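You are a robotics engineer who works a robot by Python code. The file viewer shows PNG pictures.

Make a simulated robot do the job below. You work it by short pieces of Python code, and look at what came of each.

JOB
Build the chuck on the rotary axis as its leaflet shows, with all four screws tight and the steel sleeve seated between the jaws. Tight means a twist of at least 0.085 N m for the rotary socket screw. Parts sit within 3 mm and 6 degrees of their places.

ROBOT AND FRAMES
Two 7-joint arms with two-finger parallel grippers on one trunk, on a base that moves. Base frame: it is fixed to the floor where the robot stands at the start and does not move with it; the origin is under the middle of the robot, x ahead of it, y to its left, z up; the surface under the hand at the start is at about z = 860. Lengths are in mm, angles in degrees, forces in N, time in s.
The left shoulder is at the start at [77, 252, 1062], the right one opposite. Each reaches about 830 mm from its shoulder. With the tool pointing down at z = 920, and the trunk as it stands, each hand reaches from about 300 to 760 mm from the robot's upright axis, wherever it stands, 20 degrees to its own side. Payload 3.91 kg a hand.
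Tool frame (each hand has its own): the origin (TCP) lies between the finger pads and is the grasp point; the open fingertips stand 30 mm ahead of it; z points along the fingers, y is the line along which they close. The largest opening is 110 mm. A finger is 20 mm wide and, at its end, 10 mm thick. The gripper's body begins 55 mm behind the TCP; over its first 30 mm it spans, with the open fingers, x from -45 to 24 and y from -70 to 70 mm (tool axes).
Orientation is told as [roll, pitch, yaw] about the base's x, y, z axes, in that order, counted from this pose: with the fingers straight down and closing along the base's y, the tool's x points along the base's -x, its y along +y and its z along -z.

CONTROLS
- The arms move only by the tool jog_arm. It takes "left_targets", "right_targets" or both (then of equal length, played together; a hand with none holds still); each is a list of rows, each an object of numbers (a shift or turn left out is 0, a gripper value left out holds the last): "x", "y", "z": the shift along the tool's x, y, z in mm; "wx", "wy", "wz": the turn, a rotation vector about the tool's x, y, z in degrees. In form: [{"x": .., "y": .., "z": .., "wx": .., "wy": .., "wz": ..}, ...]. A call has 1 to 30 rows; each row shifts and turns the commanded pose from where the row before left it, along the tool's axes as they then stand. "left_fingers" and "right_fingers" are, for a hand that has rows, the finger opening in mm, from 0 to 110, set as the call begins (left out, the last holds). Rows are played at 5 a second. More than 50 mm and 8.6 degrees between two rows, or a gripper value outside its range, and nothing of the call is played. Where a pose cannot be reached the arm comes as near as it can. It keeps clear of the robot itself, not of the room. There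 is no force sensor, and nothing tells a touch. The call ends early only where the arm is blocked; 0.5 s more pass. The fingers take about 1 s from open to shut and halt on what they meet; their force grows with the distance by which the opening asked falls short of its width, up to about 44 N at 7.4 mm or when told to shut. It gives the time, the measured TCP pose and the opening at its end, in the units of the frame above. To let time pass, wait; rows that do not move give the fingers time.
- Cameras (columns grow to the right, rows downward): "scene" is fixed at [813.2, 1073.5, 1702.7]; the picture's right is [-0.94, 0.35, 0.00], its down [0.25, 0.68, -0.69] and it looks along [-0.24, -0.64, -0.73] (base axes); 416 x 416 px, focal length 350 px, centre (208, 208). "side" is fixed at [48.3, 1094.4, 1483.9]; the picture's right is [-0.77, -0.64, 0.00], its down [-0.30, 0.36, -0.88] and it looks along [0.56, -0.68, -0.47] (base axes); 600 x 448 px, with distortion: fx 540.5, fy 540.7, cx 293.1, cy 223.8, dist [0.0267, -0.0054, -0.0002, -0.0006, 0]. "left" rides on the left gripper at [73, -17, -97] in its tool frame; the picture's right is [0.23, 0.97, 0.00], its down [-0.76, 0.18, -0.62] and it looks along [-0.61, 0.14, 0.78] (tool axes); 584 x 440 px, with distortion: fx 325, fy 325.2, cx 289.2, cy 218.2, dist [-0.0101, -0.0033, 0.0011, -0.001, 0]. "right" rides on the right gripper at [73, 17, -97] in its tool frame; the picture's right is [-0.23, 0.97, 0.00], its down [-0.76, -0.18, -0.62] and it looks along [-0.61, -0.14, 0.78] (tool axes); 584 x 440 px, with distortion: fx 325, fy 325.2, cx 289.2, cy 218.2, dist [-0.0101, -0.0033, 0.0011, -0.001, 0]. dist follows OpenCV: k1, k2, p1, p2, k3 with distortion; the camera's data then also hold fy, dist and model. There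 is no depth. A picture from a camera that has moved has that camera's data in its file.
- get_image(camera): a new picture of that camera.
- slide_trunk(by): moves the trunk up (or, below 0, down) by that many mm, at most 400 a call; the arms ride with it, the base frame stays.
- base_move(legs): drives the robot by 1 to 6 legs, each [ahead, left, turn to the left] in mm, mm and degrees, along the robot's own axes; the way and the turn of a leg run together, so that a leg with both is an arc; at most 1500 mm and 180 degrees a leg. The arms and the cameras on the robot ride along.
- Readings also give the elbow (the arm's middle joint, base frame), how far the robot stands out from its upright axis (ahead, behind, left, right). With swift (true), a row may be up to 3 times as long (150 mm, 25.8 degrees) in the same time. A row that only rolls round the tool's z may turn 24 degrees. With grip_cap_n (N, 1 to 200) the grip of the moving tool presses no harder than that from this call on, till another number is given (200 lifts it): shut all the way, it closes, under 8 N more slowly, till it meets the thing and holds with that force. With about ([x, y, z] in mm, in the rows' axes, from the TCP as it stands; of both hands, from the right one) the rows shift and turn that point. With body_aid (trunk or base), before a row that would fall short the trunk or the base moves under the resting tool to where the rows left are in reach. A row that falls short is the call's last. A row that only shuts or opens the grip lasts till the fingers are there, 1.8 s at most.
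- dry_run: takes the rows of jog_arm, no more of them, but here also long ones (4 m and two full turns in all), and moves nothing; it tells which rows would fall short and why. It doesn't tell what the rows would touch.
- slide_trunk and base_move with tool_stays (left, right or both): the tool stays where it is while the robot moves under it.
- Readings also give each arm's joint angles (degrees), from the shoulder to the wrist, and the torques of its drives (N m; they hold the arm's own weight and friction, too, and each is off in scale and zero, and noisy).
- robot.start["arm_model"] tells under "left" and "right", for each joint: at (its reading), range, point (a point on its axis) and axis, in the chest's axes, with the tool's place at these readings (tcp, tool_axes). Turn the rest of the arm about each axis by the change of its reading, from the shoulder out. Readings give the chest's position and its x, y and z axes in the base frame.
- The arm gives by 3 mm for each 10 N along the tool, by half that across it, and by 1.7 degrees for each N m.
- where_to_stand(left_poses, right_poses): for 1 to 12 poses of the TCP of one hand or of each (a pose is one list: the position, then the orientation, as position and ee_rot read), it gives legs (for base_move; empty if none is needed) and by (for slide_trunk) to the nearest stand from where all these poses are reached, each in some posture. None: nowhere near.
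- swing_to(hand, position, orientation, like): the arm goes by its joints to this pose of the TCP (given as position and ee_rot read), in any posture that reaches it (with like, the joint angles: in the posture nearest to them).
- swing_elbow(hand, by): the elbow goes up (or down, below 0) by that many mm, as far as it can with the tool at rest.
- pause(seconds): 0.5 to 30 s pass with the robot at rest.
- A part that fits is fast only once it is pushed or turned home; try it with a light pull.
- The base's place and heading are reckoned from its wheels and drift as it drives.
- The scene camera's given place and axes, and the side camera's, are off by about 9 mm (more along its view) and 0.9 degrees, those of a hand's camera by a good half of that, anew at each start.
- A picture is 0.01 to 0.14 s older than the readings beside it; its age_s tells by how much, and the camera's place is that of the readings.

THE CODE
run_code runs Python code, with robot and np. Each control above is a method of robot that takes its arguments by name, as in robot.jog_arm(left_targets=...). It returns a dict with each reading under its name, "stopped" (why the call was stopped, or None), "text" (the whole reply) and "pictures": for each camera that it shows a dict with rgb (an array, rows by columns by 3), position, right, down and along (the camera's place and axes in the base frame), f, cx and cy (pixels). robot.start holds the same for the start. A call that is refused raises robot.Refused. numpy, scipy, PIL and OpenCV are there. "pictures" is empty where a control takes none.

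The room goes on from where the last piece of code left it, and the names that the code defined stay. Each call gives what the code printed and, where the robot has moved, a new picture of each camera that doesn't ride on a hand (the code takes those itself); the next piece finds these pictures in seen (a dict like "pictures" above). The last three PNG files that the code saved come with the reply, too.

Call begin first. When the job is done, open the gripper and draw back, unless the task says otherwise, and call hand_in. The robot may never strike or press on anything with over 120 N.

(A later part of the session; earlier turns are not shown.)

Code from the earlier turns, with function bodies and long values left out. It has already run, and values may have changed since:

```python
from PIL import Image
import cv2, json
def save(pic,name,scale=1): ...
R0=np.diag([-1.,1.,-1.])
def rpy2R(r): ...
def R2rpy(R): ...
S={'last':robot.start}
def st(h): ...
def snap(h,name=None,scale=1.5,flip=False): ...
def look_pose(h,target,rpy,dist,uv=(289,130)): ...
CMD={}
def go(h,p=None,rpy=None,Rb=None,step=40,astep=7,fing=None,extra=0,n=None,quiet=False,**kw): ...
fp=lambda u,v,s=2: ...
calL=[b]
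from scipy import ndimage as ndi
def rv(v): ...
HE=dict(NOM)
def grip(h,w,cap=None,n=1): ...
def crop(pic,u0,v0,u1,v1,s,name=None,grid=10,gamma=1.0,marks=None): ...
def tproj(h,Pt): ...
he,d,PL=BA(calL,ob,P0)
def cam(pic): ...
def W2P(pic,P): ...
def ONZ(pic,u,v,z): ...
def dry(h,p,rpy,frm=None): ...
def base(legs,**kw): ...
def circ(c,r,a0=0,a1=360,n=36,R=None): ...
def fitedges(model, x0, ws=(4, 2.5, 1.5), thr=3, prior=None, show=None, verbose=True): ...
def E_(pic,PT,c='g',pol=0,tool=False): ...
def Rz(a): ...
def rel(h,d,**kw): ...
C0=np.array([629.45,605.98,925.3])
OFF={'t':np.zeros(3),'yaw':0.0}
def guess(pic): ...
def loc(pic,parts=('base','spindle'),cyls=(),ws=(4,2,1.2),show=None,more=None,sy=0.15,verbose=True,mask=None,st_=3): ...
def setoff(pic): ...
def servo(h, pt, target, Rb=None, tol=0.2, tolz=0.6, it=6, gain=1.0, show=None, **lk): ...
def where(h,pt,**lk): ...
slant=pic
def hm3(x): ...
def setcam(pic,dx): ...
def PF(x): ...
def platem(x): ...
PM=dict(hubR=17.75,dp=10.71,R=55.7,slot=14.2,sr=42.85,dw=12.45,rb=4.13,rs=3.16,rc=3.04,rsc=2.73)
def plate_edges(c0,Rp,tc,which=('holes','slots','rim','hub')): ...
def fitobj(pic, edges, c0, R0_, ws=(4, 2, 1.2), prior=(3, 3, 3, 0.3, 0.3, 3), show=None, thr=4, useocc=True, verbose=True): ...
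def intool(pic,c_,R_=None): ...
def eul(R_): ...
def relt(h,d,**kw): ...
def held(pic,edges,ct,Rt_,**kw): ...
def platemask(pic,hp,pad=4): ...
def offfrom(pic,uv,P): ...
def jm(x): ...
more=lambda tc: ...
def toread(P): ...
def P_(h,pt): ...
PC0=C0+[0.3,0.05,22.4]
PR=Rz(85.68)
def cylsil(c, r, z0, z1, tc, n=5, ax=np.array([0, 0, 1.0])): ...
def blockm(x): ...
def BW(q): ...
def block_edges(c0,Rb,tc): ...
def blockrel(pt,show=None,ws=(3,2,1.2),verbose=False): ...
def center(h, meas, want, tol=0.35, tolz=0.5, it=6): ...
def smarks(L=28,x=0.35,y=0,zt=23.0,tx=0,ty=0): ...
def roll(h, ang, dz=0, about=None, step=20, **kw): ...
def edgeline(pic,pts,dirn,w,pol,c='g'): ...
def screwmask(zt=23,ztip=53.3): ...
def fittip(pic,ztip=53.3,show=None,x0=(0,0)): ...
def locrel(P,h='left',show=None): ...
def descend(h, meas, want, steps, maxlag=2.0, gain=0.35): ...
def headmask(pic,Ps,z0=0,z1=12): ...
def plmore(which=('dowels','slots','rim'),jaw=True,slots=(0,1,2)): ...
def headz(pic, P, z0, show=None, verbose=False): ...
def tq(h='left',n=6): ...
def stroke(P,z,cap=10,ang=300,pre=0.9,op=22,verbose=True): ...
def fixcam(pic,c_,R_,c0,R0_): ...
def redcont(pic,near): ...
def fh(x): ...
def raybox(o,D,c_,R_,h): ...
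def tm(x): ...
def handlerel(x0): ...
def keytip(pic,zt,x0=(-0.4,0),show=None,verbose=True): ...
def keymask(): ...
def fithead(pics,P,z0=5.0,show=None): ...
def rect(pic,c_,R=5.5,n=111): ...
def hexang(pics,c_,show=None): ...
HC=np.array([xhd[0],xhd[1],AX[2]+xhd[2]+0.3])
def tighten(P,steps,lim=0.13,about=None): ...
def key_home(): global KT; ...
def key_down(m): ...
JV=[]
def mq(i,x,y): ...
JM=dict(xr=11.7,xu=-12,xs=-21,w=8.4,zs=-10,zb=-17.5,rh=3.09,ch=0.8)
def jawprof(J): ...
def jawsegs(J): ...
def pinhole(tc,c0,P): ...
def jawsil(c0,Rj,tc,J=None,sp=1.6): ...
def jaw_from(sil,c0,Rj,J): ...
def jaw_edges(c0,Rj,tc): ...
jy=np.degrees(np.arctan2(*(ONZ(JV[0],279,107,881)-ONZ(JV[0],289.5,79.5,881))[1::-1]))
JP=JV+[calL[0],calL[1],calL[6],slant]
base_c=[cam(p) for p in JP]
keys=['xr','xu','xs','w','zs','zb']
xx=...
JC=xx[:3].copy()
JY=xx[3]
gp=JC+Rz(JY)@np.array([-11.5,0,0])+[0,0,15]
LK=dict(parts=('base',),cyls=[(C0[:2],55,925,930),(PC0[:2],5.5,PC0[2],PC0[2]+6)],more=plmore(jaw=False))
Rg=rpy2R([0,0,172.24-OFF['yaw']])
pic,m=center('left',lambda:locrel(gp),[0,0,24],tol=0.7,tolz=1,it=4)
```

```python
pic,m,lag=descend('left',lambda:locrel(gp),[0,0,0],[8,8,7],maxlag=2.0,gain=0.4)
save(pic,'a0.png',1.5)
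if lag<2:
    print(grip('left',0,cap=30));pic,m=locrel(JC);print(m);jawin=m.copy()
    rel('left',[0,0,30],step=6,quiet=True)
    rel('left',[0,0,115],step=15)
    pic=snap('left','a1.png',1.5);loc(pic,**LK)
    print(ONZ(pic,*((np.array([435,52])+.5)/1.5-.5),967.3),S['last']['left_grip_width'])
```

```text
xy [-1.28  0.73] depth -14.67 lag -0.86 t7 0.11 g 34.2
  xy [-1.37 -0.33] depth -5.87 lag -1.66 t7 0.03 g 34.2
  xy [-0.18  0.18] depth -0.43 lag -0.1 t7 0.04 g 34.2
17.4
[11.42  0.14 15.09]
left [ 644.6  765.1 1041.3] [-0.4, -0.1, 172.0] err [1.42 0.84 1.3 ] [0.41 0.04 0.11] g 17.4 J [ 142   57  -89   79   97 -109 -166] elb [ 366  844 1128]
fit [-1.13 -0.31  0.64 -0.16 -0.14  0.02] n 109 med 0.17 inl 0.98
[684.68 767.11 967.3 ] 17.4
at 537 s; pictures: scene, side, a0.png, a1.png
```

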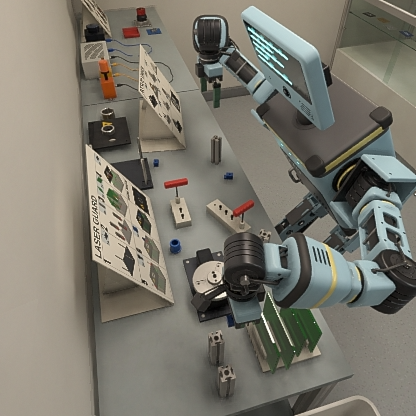

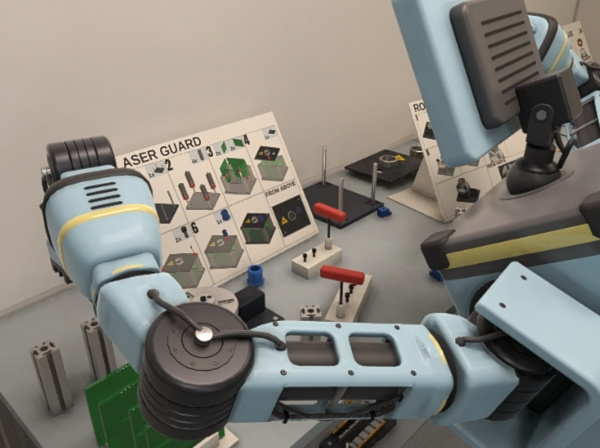

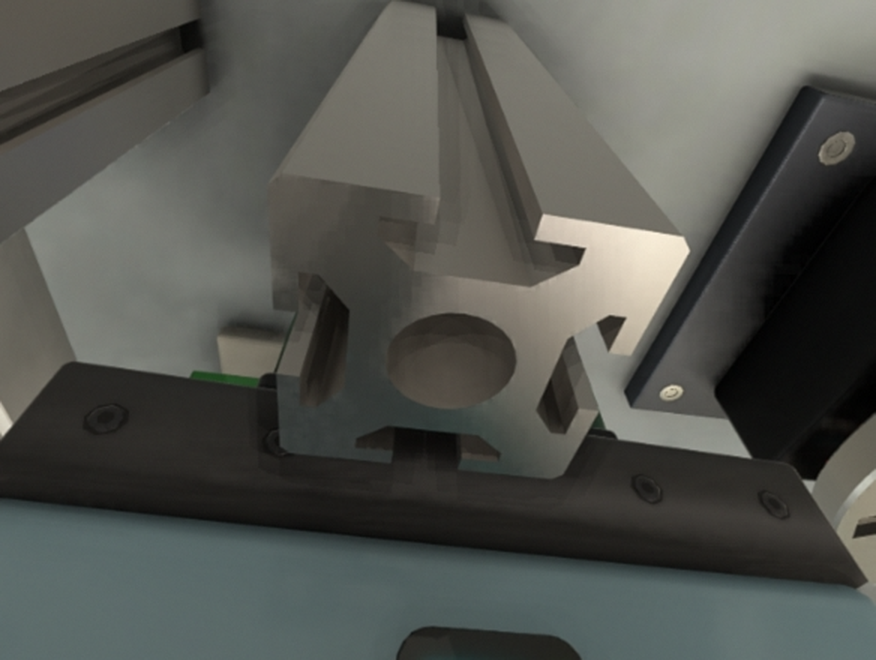

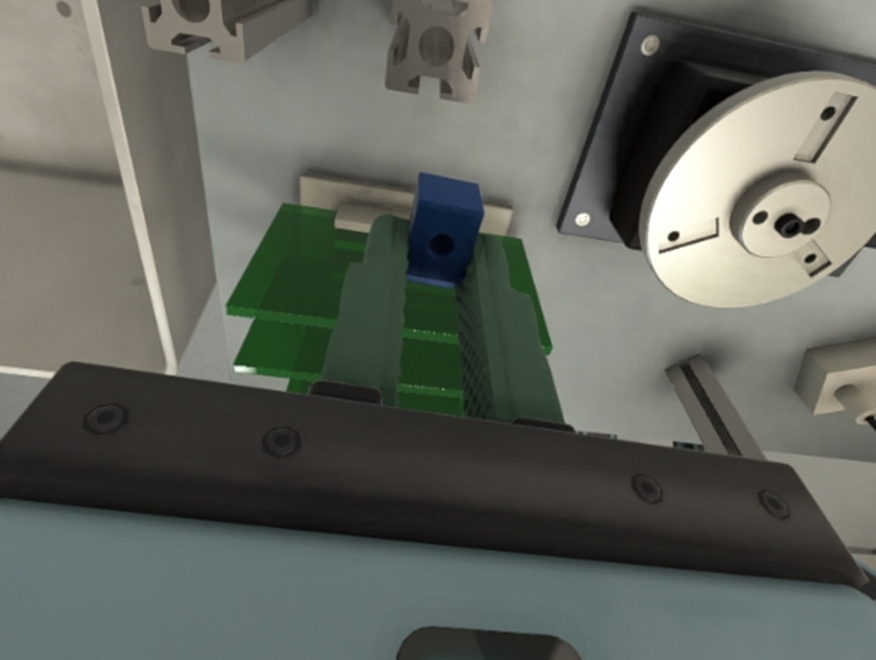

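```python
SLOT={0:-90,1:30,2:150}
def slotpose(k):
    Rs=PR@Rz(SLOT[k]);return PC0+Rs@np.array([PM['sr'],0,0])+[0,0,-10.6+18.55],Rs
Jt=np.diag([1,-1,-1.])
def jawmask(hj,pad=3):
    m=np.zeros((440,584),np.uint8);pts=tproj('left',hj[0]+jawsegs(JM).reshape(-1,3)@hj[1].T)
    cv2.fillConvexPoly(m,cv2.convexHull(np.round(pts).astype(np.int32)),1);return ndi.binary_dilation(m>0,iterations=pad)
def jawgoal(k,hj,up):
    c_,Rs=slotpose(k);Rt=Rs@hj[1].T;return toread(c_+[0,0,up]-Rt@hj[0]),Rz(-OFF['yaw'])@Rt
hj=(jawin.copy(),Jt.copy())
p,Rt=jawgoal(0,hj,25)
go('left',[p[0],p[1],1040],Rb=Rt,quiet=True,step=30)
go('left',p,Rb=Rt,step=20)
pic=snap('left','a1.png',1.5)
LK=dict(parts=('base',),cyls=[(C0[:2],55,925,930),(PC0[:2],5.5,PC0[2],PC0[2]+6)],more=plmore(jaw=False),mask=jawmask(hj))
loc(pic,**LK)
hj=held(pic,jaw_edges,*hj,prior=(1,1,.5,.5,.5,.5),show='a0.png')
```

```text
left [668.3 606.5 999.5] [-0.1, 0.0, 175.2] err [1.58 1.77 2.88] [ 0.1  -0.01 -0.13] g 17.4 J [ 136   43  -89   85   99 -101 -142] elb [ 426  789 1124]
fit [ 0.12  1.16  0.38  0.13 -0.07 -0.04] n 67 med 0.16 inl 0.97
fit [-0.25  0.31 -0.94  0.36 -0.3   0.15] n 37 med 0.2 inl 0.86
held [11.15 -0.15 16.03] [   0.38   -0.27 -179.85]
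at 540 s; pictures: scene, side, a1.png, a0.png
```

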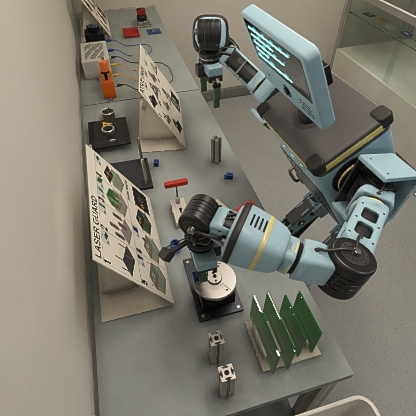

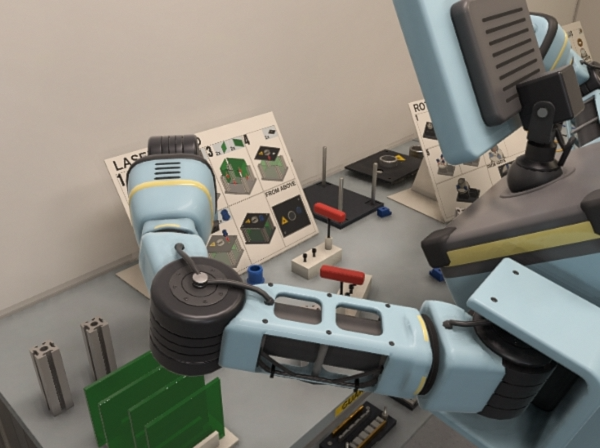

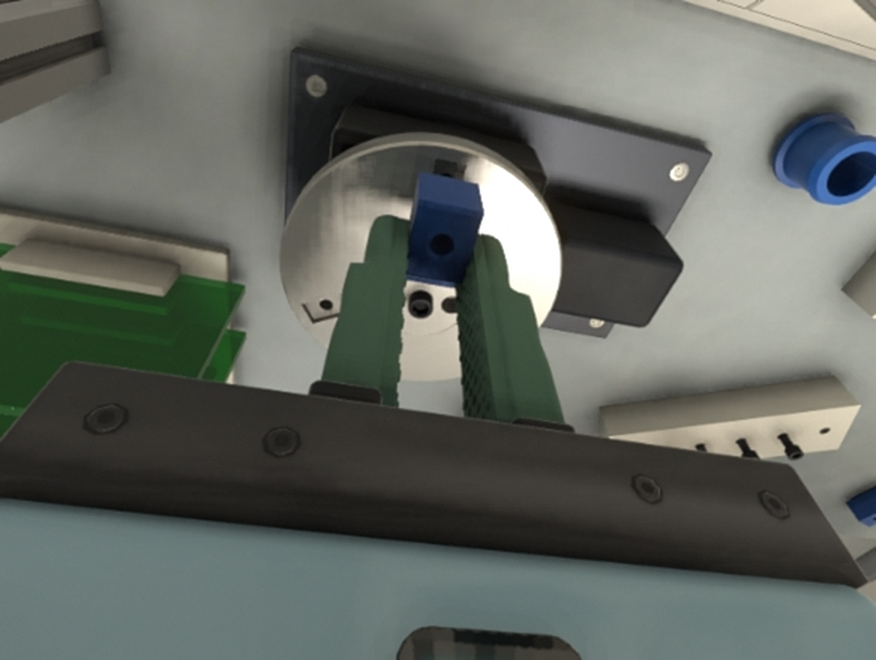

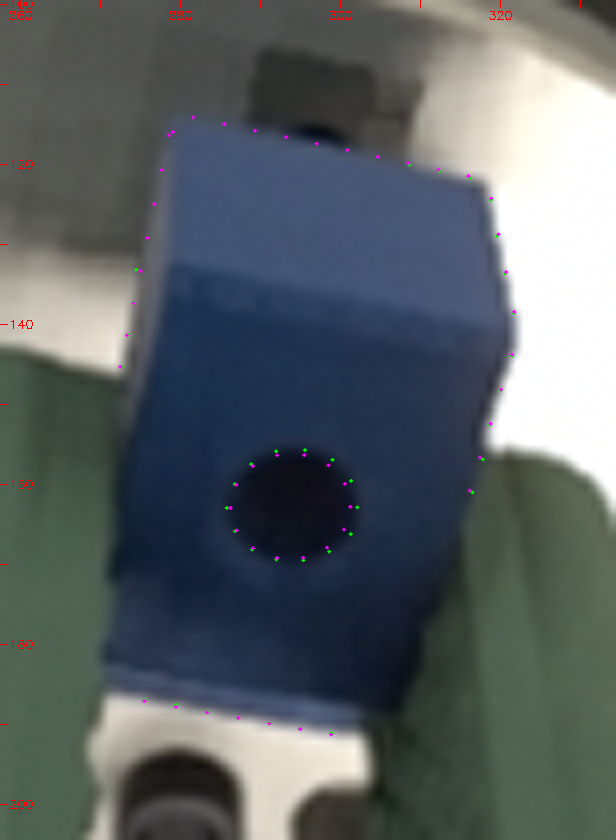

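```python
def jawhole(pic,z,x0):
    x=fitedges(lambda x:[E_(pic,circ([x[0],x[1],z],x[2],n=20,R=Jt),'b',1,1)],[x0[0],x0[1],3.2],ws=(3,1.5),thr=2);return x
x=jawhole(pic,15.3,hj[0]);hj=(np.array([x[0],x[1],15.3]),Jt.copy())
def place_jaw(k,hj):
    c_,Rs=slotpose(k)
    pic=snap('left');loc(pic,verbose=False,**LK)
    dR=Rs@(pic['true'][1]@hj[1]).T;print('rot err',eul(dR))
    go('left',None,Rb=dR@CMD['left'][1],quiet=True)
    pic,m=center('left',lambda:locrel(c_),hj[0]+[0,0,5.5],tol=0.3,it=7)
    print('rot err',eul(Rs@(pic['true'][1]@hj[1]).T))
    pic,m,lag=descend('left',lambda:locrel(c_),hj[0],[1]*10,maxlag=1.7,gain=0.3)
    return pic,m,lag
pic,m,lag=place_jaw(0,hj)
save(pic,'a1.png',1.5)
```

```text
fit [11.61 -0.11  3.28] n 20 med 0.09 inl 1.0
rot err [-0.26  0.1   0.2 ]
  m [ 9.53  2.4  43.75]
  m [11.47  0.18 19.86]
  m [11.59  0.16 20.76]
rot err [-0.23  0.1   0.18]
  xy [ 0.98 -0.06] depth -4.51 lag -0.02 t7 0.0 g 17.4
  xy [0.05 0.08] depth -3.36 lag -0.17 t7 0.07 g 17.4
  xy [ 0.03 -0.16] depth -2.19 lag -0.34 t7 0.07 g 17.4
  xy [-0.03 -0.32] depth -1.81 lag 0.29 t7 0.1 g 17.4
  xy [ 0.25 -0.01] depth -0.91 lag 0.38 t7 0.1 g 17.4
  xy [ 0.12 -0.49] depth -0.92 lag 1.39 t7 0.07 g 17.4
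  xy [ 0.15 -0.49] depth -0.97 lag 2.45 t7 0.03 g 17.4
at 546 s; pictures: scene, side, a1.png
```

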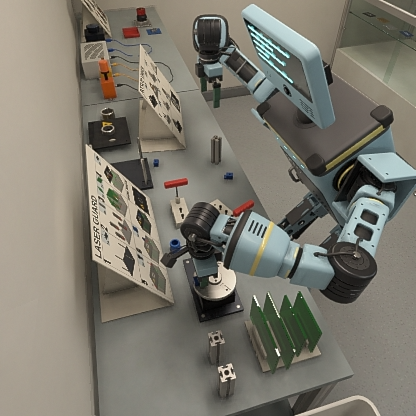

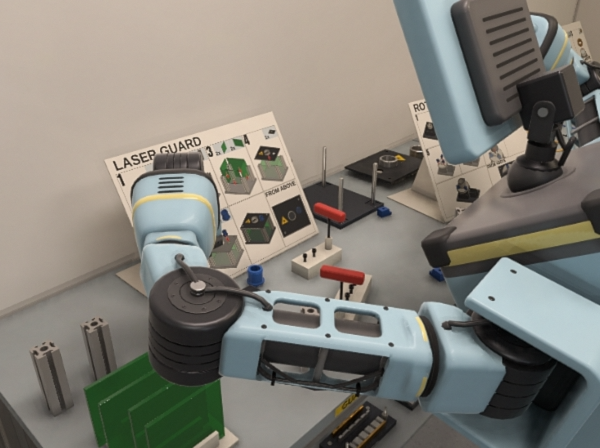

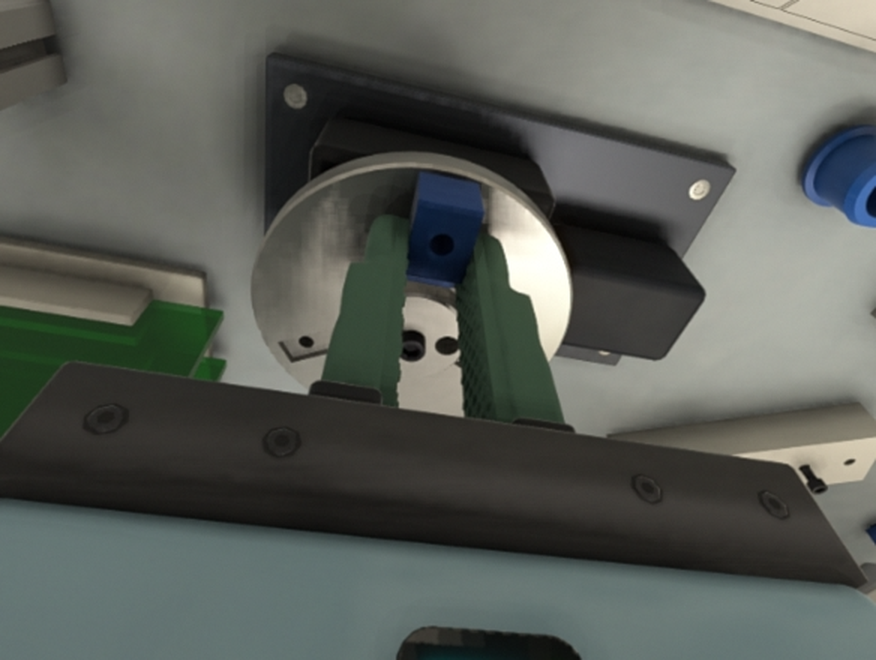

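```python
relt('left',[0,0,-1.8],quiet=True)
grip('left',30,n=2)
relt('left',[0,0,-30],quiet=True,step=8)
grip('left',70)
JAWS={}
def chuckLK(mask=None):
    cy=[(C0[:2],55,925,930),(PC0[:2],5.5,PC0[2],PC0[2]+6)]
    for k in JAWS:
        c_,Rs=slotpose(k)
        cy+=[((c_+Rs@np.array([x,0,0]))[:2],13,c_[2]-18,c_[2]+z) for x,z in((4,0),(-5,0),(-13,-10))]+[(c_[:2],6,c_[2],c_[2]+10)]
    return dict(parts=('base',),cyls=cy,more=plmore(jaw=False,slots=[k for k in range(3) if k not in JAWS]),mask=mask)
JAWS[0]=None;LK=chuckLK()
def jawcheck(k,pics,show=None):
    c_,Rs=slotpose(k);SIL=[jawsil(c_,Rs,cam(p)[0]) for p in pics]
    def m(x):
        out=[]
        for p,s_ in zip(pics,SIL): out+=[E_(p,*l) for l in jaw_from(s_,c_+Rs@x[:3],Rs@rv(x[3:]),JM)]
        return out
    x=fitedges(m,np.zeros(6),ws=(4,2,1.2),thr=8,prior=[2,2,2,2,2,2],show=show);return x
c_,Rs=slotpose(0);V=[]
for rp,dist in [([0,0,-95],190),([0,-28,-75],200),([0,-28,60],200)]:
    p=look_pose('left',toread(c_+[0,0,-8]),rp,dist,(289,110));p[2]=max(p[2],1025);print(p)
    if rp[2]==-95: roll('left',-89,step=23)
    r=go('left',p,rp,quiet=True,extra=1)
    pic=snap('left');loc(pic,**LK);V.append(pic)
x=jawcheck(0,V,'a0.png')
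```

```text
[ 679.98  594.96 1029.67]
fit [ 0.2   0.64  0.63  0.02 -0.07  0.03] n 79 med 0.09 inl 0.97
[ 670.09  640.84 1030.85]
fit [ 0.35  1.35  2.19  0.12 -0.07 -0.02] n 59 med 0.08 inl 1.0
[ 657.46  571.72 1030.85]
fit [ 0.76  0.23  0.55  0.04  0.02 -0.1 ] n 45 med 0.08 inl 1.0
fit [-0.53 -0.36 -0.12 -0.02 -0.06  0.06] n 210 med 0.07 inl 1.0
at 557 s; pictures: scene, side, a0.png
```

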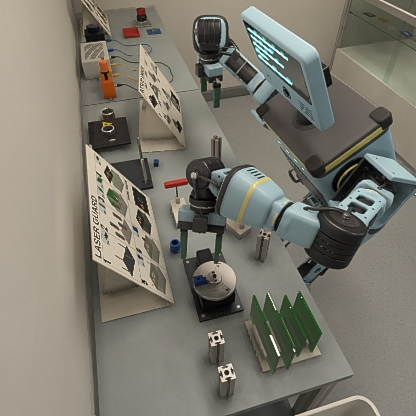

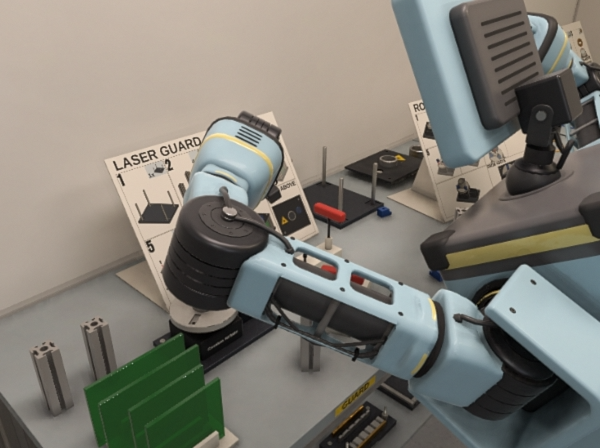

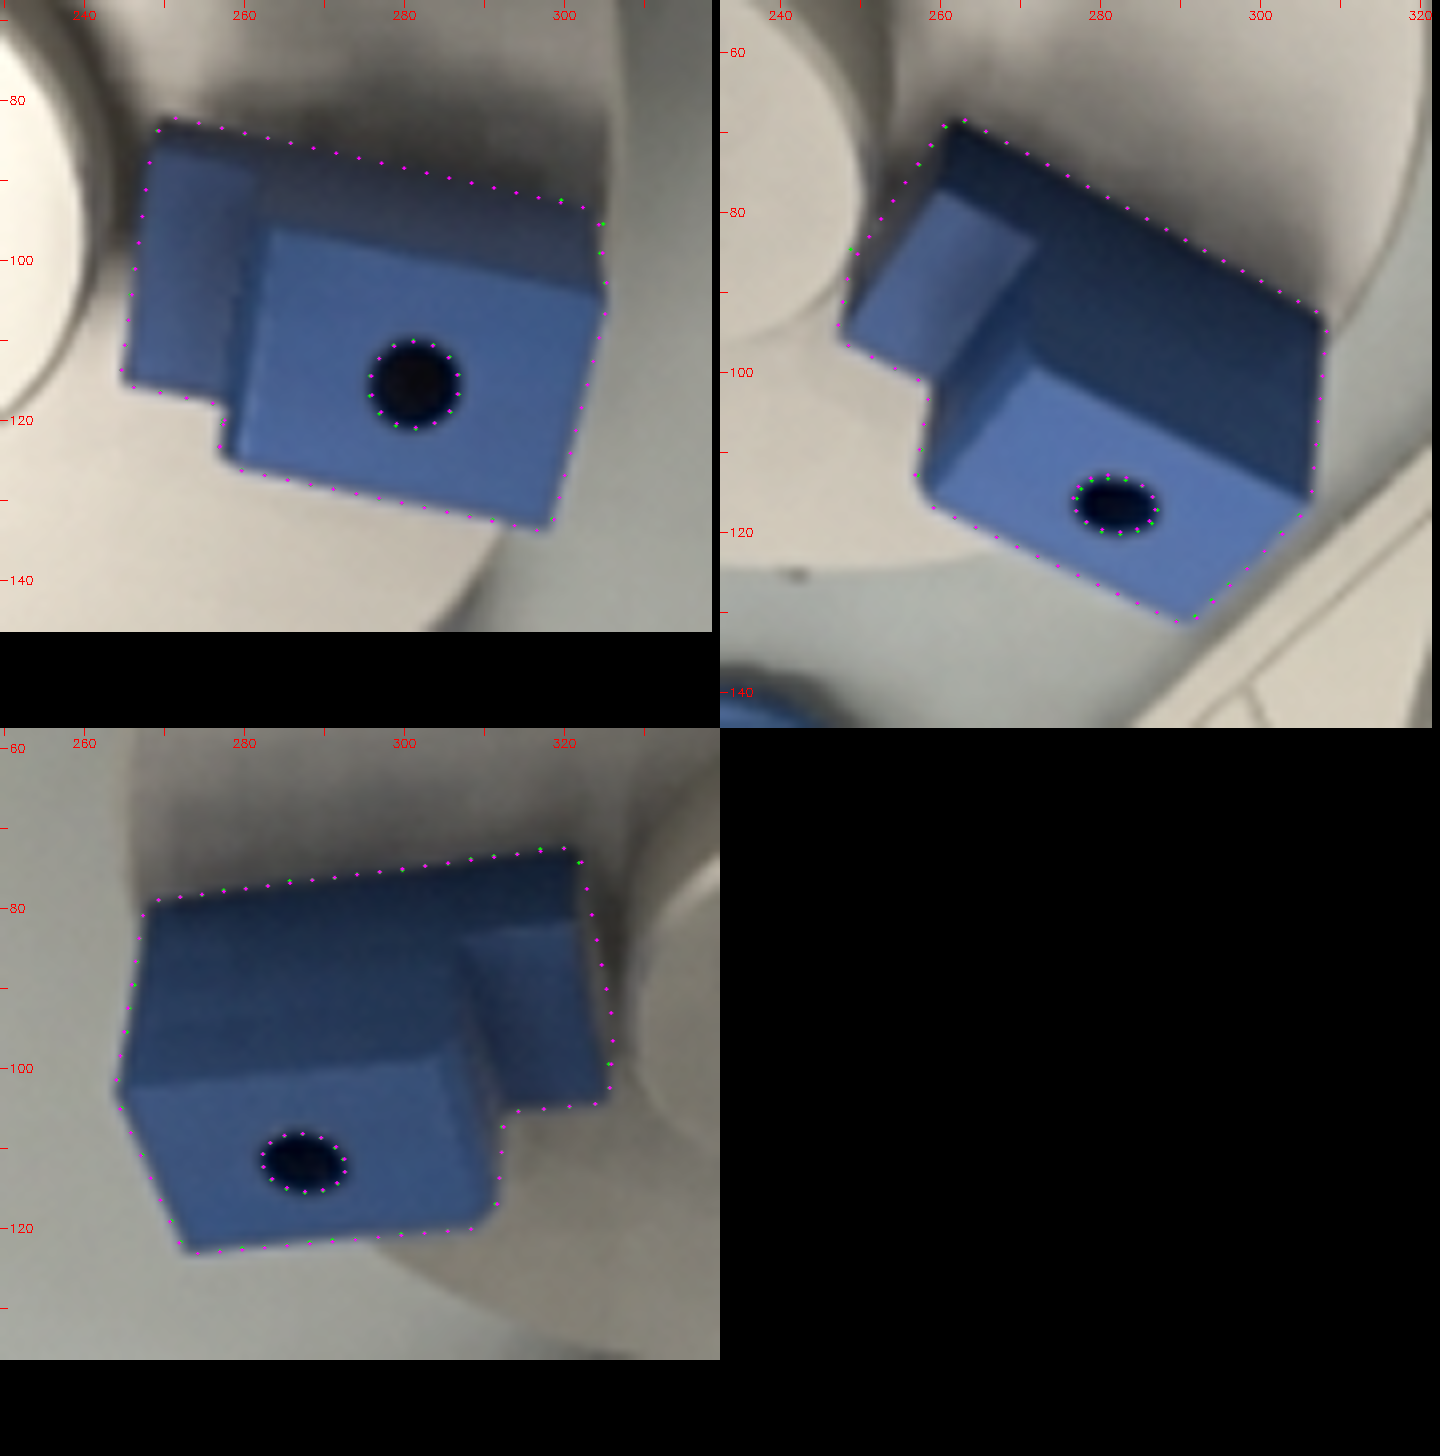

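```python
JAWS[0]=x
go('left',[600,540,1070],[0,0,0],quiet=True)
go('left',[520,440,1070],[0,0,0],quiet=True)
STAND=np.array(S['last']['robot x, y, heading'])
r=base([[-40,-230,0]])
st('left')
go('left',[430,190,1010],[0,0,-10])
b1=snap('left','a0.png',2,flip=True)
```

```text
None [58.4, 96.9, 0.1] 563.5 []
left [483.0, 207.7, 1069.4] [0.6, 0.0, -0.3] grip 70.2 J [148.3, 31.5, -85.6, 108.1, 116.9, -100.1, 79.2] t 563.5
left [ 429.3  190.7 1010.8] [0.0, 0.0, -9.7] err [-0.7  0.7  0.8] [0.  0.  0.3] g 70.2 J [143  31 -86 122 114 -93  82] elb [ 411  497 1174]
at 564 s; pictures: scene, side, a0.png
```

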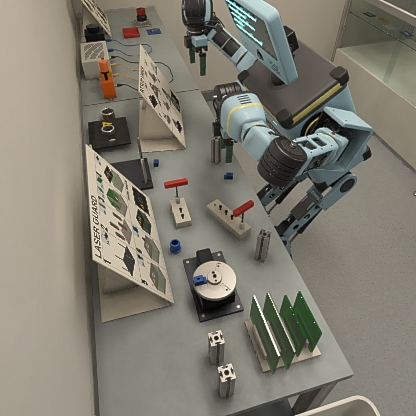

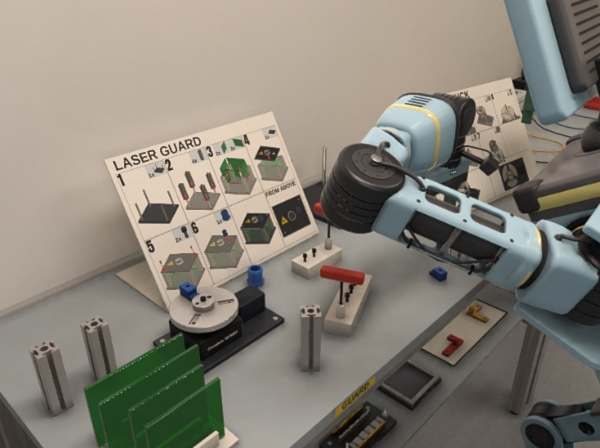

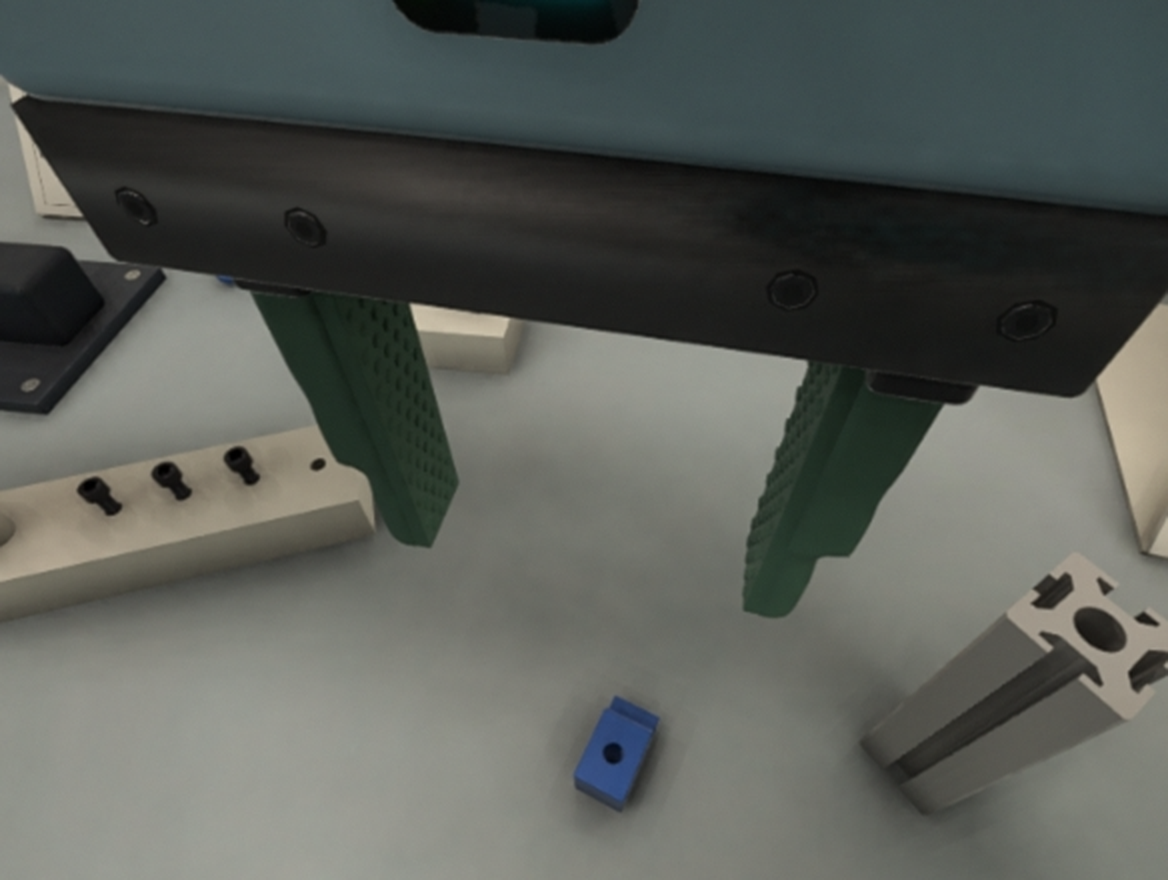

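```python
jc=ONZ(b1,*fp(613,753),881.5);jyaw=np.degrees(np.arctan2(*(ONZ(b1,*fp(575,775),881.5)-ONZ(b1,*fp(607,711),881.5))[1::-1]))
print(jc,jyaw)
jb=fitobj(b1,jaw_edges,jc,Rz(jyaw),prior=(2,2,.3,.1,.1,5),show='a0.png');print(jb[0],eul(jb[1]))
for q in [(1008,615),(1076,553),(1128,720)]: P=ONZ(b1,*fp(*q),968);print(P,jb[1].T@(P-jb[0]))
```

```text
[407.32 182.95 881.5 ] 154.94834036221067
fit [ 0.03  0.1   0.14 -0.05 -0.    1.38] n 60 med 0.07 inl 0.98
[407.35 183.05 881.64] [  0.05   0.03 156.33]
[421.09  92.15 968.  ] [-49.12  77.81  86.28]
[438.77  69.16 968.  ] [-74.53  91.77  86.25]
[397.9   74.74 968.  ] [-34.86 103.06  86.26]
at 564 s; pictures: a0.png
```

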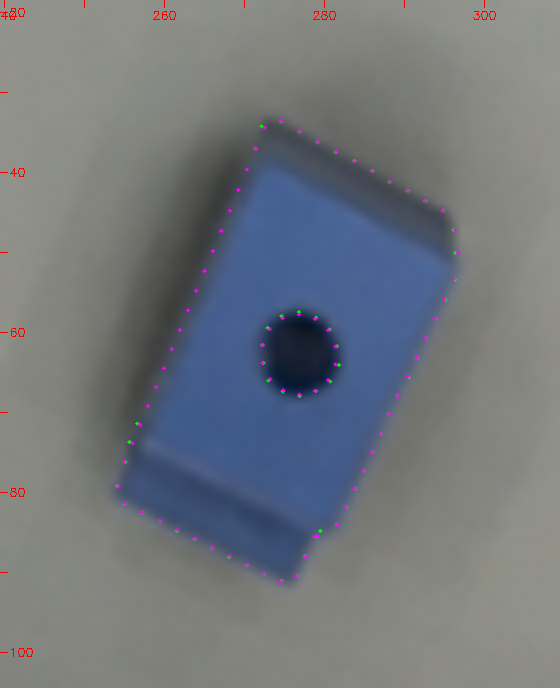

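```python
def pick_jaw(jb,xoff=0.0,op=32):
    st_={'p':jb}
    def meas():
        pic=snap('left');st_['p']=fitobj(pic,jaw_edges,st_['p'][0],st_['p'][1],prior=(2,2,.8,.15,.15,1),verbose=False,show='a0.png');return pic,intool(pic,st_['p'][0])
    Rt=Rz(eul(jb[1])[2])@Jt;g=jb[0]-Rt@np.array([xoff,0,15])
    go('left',[g[0],g[1],CMD['left'][0][2]],Rb=Rt,quiet=True,fing=op)
    go('left',g+[0,0,45],Rb=Rt,quiet=True,step=15)
    pic,m=center('left',meas,[xoff,0,40],tol=0.7,tolz=1.5,it=3);print('yaw',eul(R0@intool(pic,*st_['p'])[1]))
    pic,m=center('left',meas,[xoff,0,15],tol=0.6,tolz=0.8,it=4)
    print('grip',grip('left',0,cap=30))
    rel('left',[0,0,25],step=8,quiet=True)
    pic=snap('left','a1.png',1.5)
    return m,held(pic,jaw_edges,np.array([m[0],0,m[2]]),Jt,prior=(1,.5,.5,.3,.3,.3),show='a0.png')
mB,hj=pick_jaw(jb,0.0)
```

```text
m [-1.9  -0.99 61.56]
  m [-0.13 -0.24 40.38]
yaw [  -1.48   -0.52 -179.34]
  m [-0.1  -0.29 40.33]
  m [-0.06 -0.19 13.87]
  m [-0.23  0.12 15.12]
grip 17.5
fit [-0.12  0.06  0.12  0.02  0.06  0.07] n 38 med 0.16 inl 0.92
held [-0.09  0.01 15.  ] [   0.01   -0.06 -179.93]
at 572 s; pictures: scene, side, a1.png, a0.png
```

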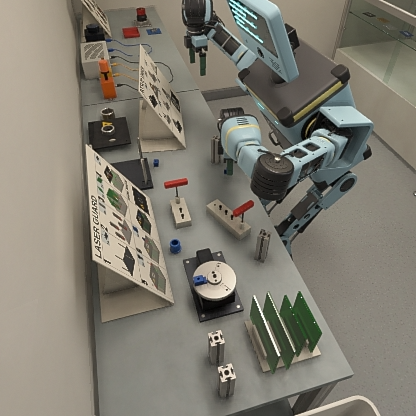

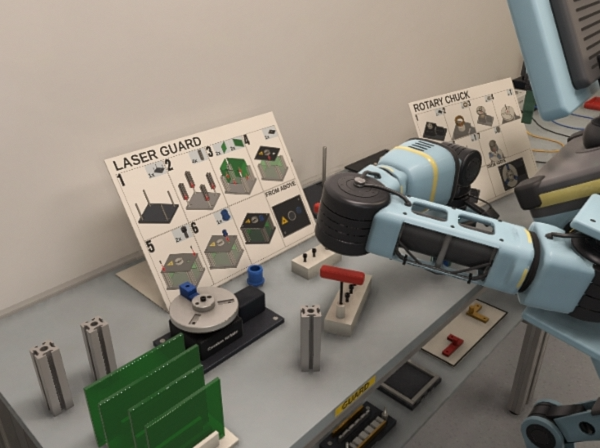

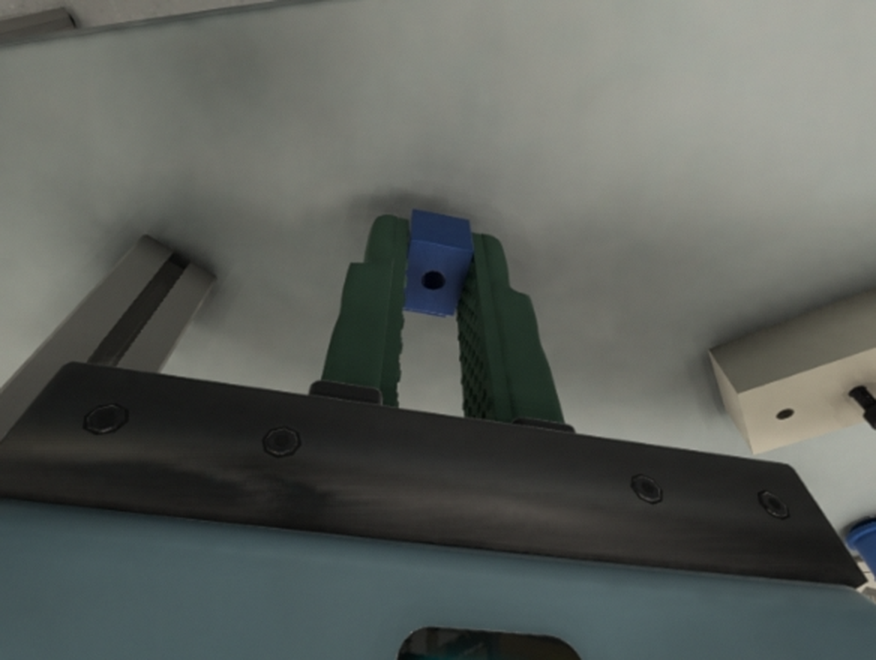

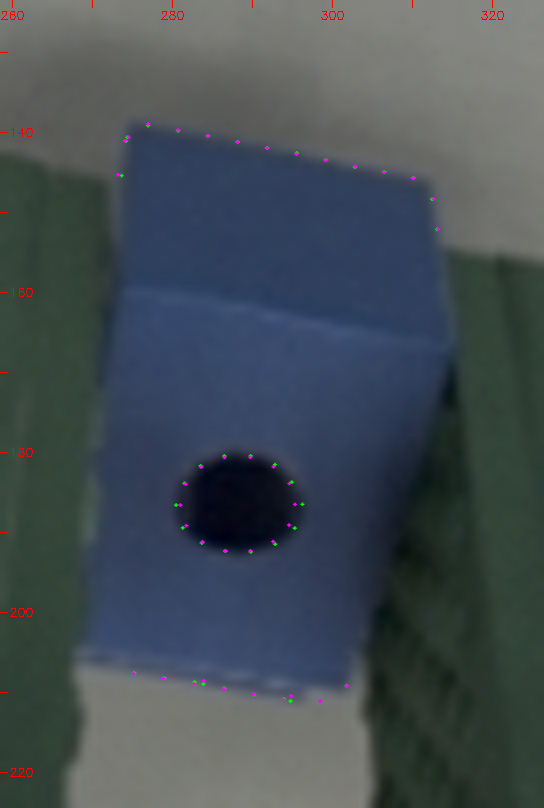

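```python
def drive_to(tgt):
    b_=np.array(S['last']['robot x, y, heading']);d_=Rz(-b_[2])@np.array([tgt[0]-b_[0],tgt[1]-b_[1],0])
    return base([[float(d_[0]),float(d_[1]),0]])
rel('left',[0,0,85],step=20,quiet=True)
go('left',[480,215,1070],[0,0,-24],quiet=True)
drive_to([98,332])
go('left',[585,555,1060],[0,0,-24],quiet=True)
pic=snap('left');t,Rt=guess(pic);pic['cam']=(t+Rt@HE['left'][0],Rt@HE['left'][1])
crop(pic,100,0,584,280,3,'a0.png',marks=W2P(pic,np.array([HC]+[PL[k] for k in('B1','B2','B3','B4')]+[slotpose(k)[0]-[0,0,22.2*(k>0)] for k in range(3)])));
```

```text
None [96.9, 332.4, -0.2] 577.1 []
at 578 s; pictures: scene, side, a0.png
```

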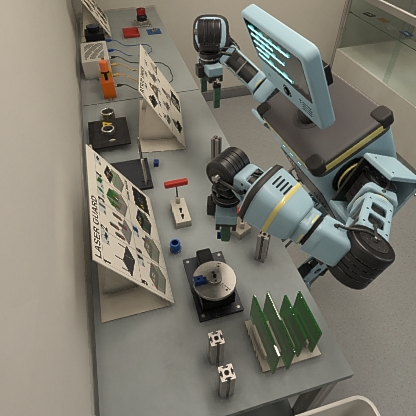

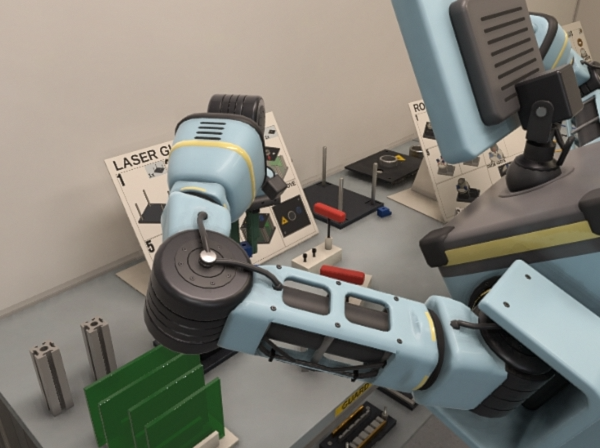

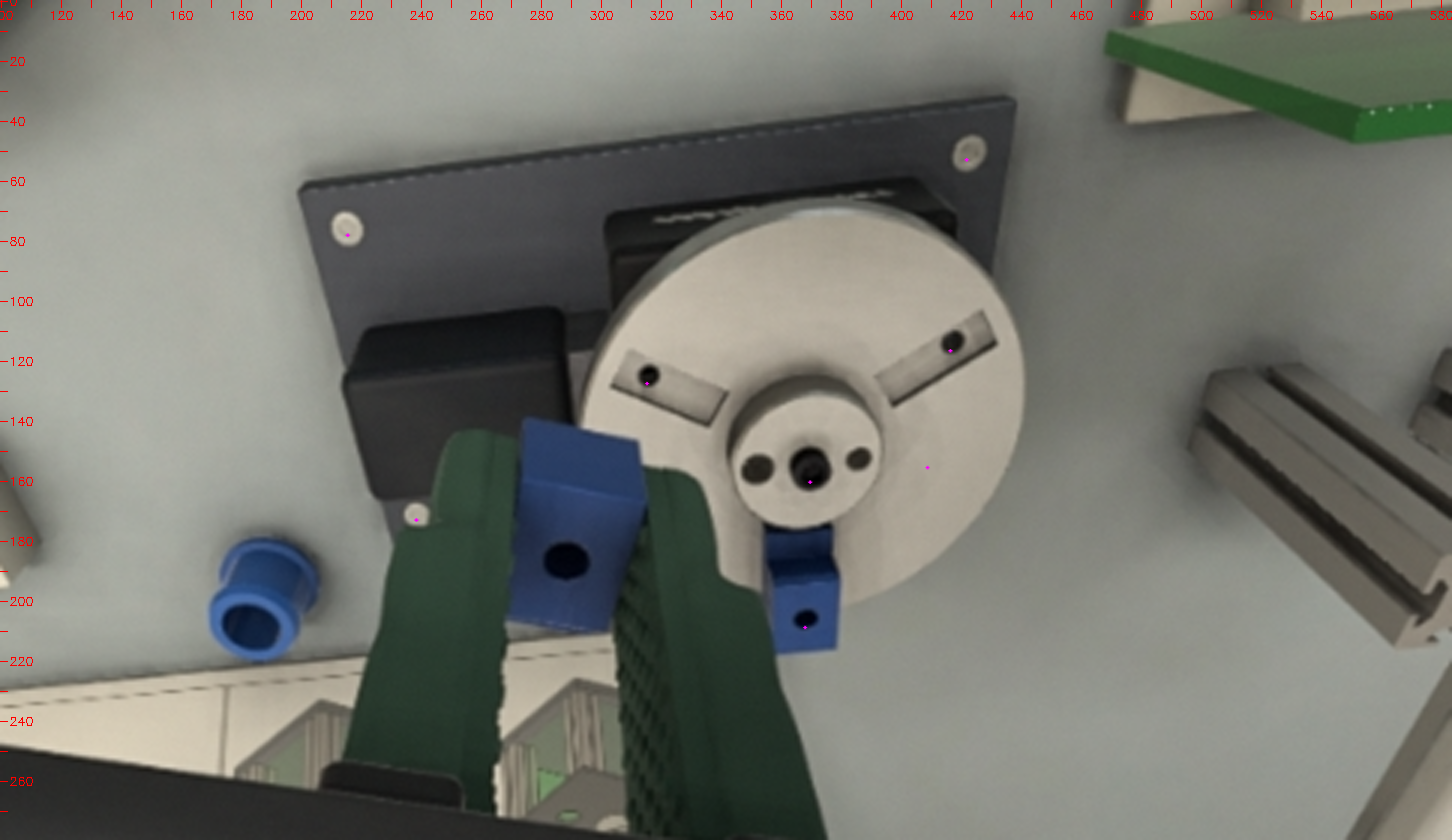

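```python
hj=(np.array([hj[0][0],hj[0][1],hj[0][2]]),Jt.copy())
LK=chuckLK(jawmask(hj))
def reloc(pic,ws=(5,3,1.5,1.2)):
    x=loc(pic,ws=ws,sy=1,**LK);OFF['yaw']+=x[5];setoff(pic);print(OFF)
reloc(pic)
def carry_jaw(k):
    p,Rt=jawgoal(k,hj,22)
    go('left',[p[0],p[1],1040],Rb=Rt,quiet=True,step=30)
    go('left',p,Rb=Rt,step=20)
    return place_jaw(k,hj)
pic,m,lag=carry_jaw(1)
save(pic,'a1.png',1.5)
```

```text
fit [ 1.5  -1.01  0.77  0.1  -0.03 -0.06] n 104 med 0.08 inl 1.0
{'t': array([-4.07, -2.21, -0.11]), 'yaw': np.float64(0.29392901201663313)}
left [614.8 647.1 993.4] [0.0, -0.1, -64.3] err [-0.62  0.09  0.65] [-0.09 -0.04  0.31] g 17.5 J [ 134   55  -86   99   99 -102  -19] elb [ 384  837 1114]
rot err [-0.1  -0.12 -0.27]
  m [-0.61  0.11 38.5 ]
  m [-0.22  0.1  20.55]
rot err [-0.11 -0.12  0.22]
  xy [-0.15  0.04] depth -4.42 lag -0.15 t7 0.07 g 17.5
  xy [-0.19  0.08] depth -3.38 lag -0.19 t7 0.08 g 17.5
  xy [-0.2   0.07] depth -3.34 lag 0.77 t7 0.09 g 17.5
  xy [-0.18  0.05] depth -2.24 lag 0.67 t7 0.07 g 17.5
  xy [-0.15  0.12] depth -1.06 lag 0.49 t7 0.09 g 17.5
  xy [-0.25  0.1 ] depth -1.06 lag 1.5 t7 0.08 g 17.5
  xy [-0.24  0.08] depth 0.1 lag 1.33 t7 0.07 g 17.5
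  xy [-0.21  0.16] depth 0.19 lag 2.24 t7 0.05 g 17.5
at 587 s; pictures: scene, side, a1.png
```

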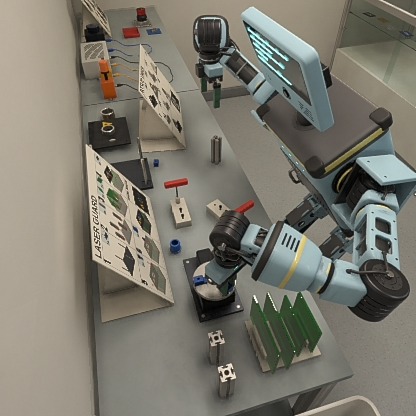

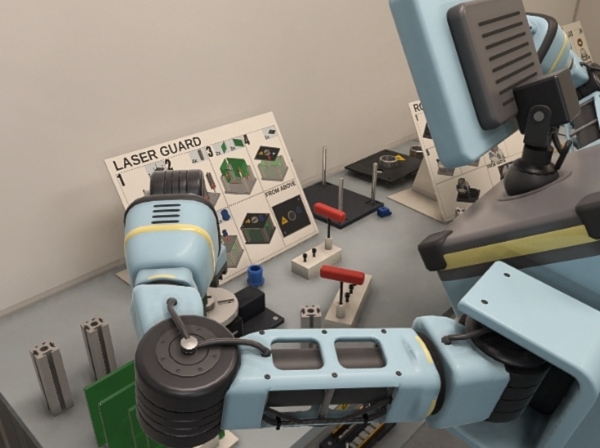

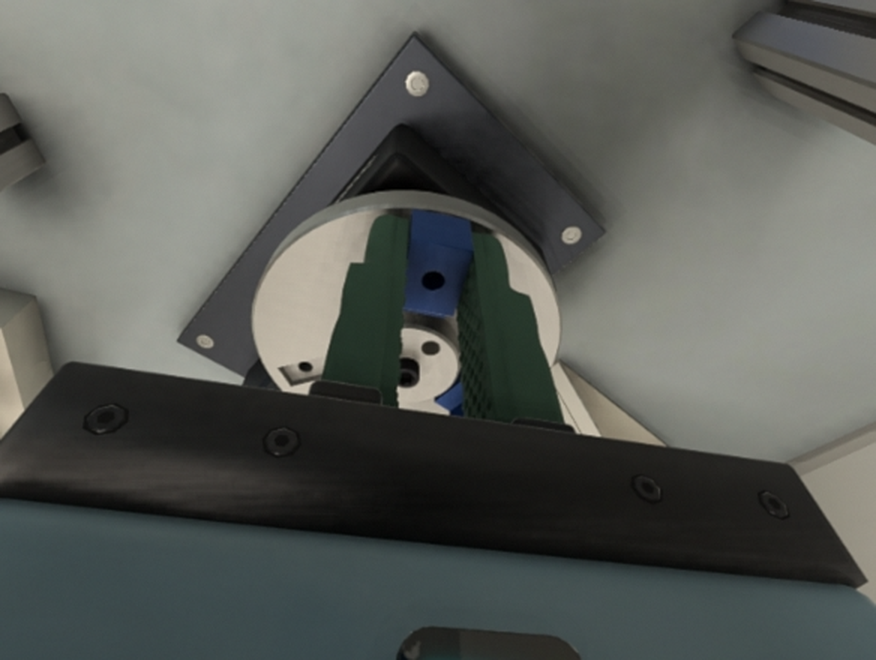

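```python
def release_jaw(k,yaws):
    global LK
    relt('left',[0,0,-1.6],quiet=True)
    grip('left',30,n=2)
    relt('left',[0,0,-35],quiet=True,step=8)
    JAWS[k]=None;LK=chuckLK();c_,Rs=slotpose(k);V=[]
    for y_ in yaws:
        rp=[0,0,y_];p=look_pose('left',toread(c_+[0,0,-8]),rp,190,(289,130));p[2]=max(p[2],1025)
        go('left',p,rp,quiet=True,extra=1,fing=70);pic=snap('left');loc(pic,**LK);V.append(pic)
    JAWS[k]=jawcheck(k,V,'a0.png')
release_jaw(1,[-100,-20,30])
go('left',[600,540,1070],[0,0,0],quiet=True)
go('left',[560,470,1070],[0,0,0],quiet=True)
drive_to([120,-60])
st('left')
go('left',[625,60,1040],[0,0,-60])
a1=snap('left','a1.png',2,flip=True)
```

```text
fit [-0.22  0.2  -0.25  0.07  0.06  0.14] n 114 med 0.09 inl 1.0
fit [0.38 0.5  0.33 0.13 0.07 0.07] n 101 med 0.07 inl 1.0
fit [-0.07  0.47  0.62 -0.03  0.04 -0.05] n 75 med 0.06 inl 1.0
fit [ 0.21  0.06 -0.3  -0.1   0.03 -0.05] n 198 med 0.13 inl 0.94
None [123.4, -53.4, 0.1] 602.5 []
left [583.8, 88.4, 1071.6] [0.1, 0.0, 0.4] grip 70.2 J [144.1, 33.9, -84.4, 102.9, 112.5, -102.9, 72.8] t 602.5
left [ 625.2   59.4 1038.4] [0.1, -0.1, -60.0] err [ 0.2 -0.6 -1.6] [-0.04 -0.14  0.  ] g 70.2 J [ 139   28  -84   94  106 -102    9] elb [ 494  329 1154]
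at 605 s; pictures: scene, side, a0.png, a1.png
```

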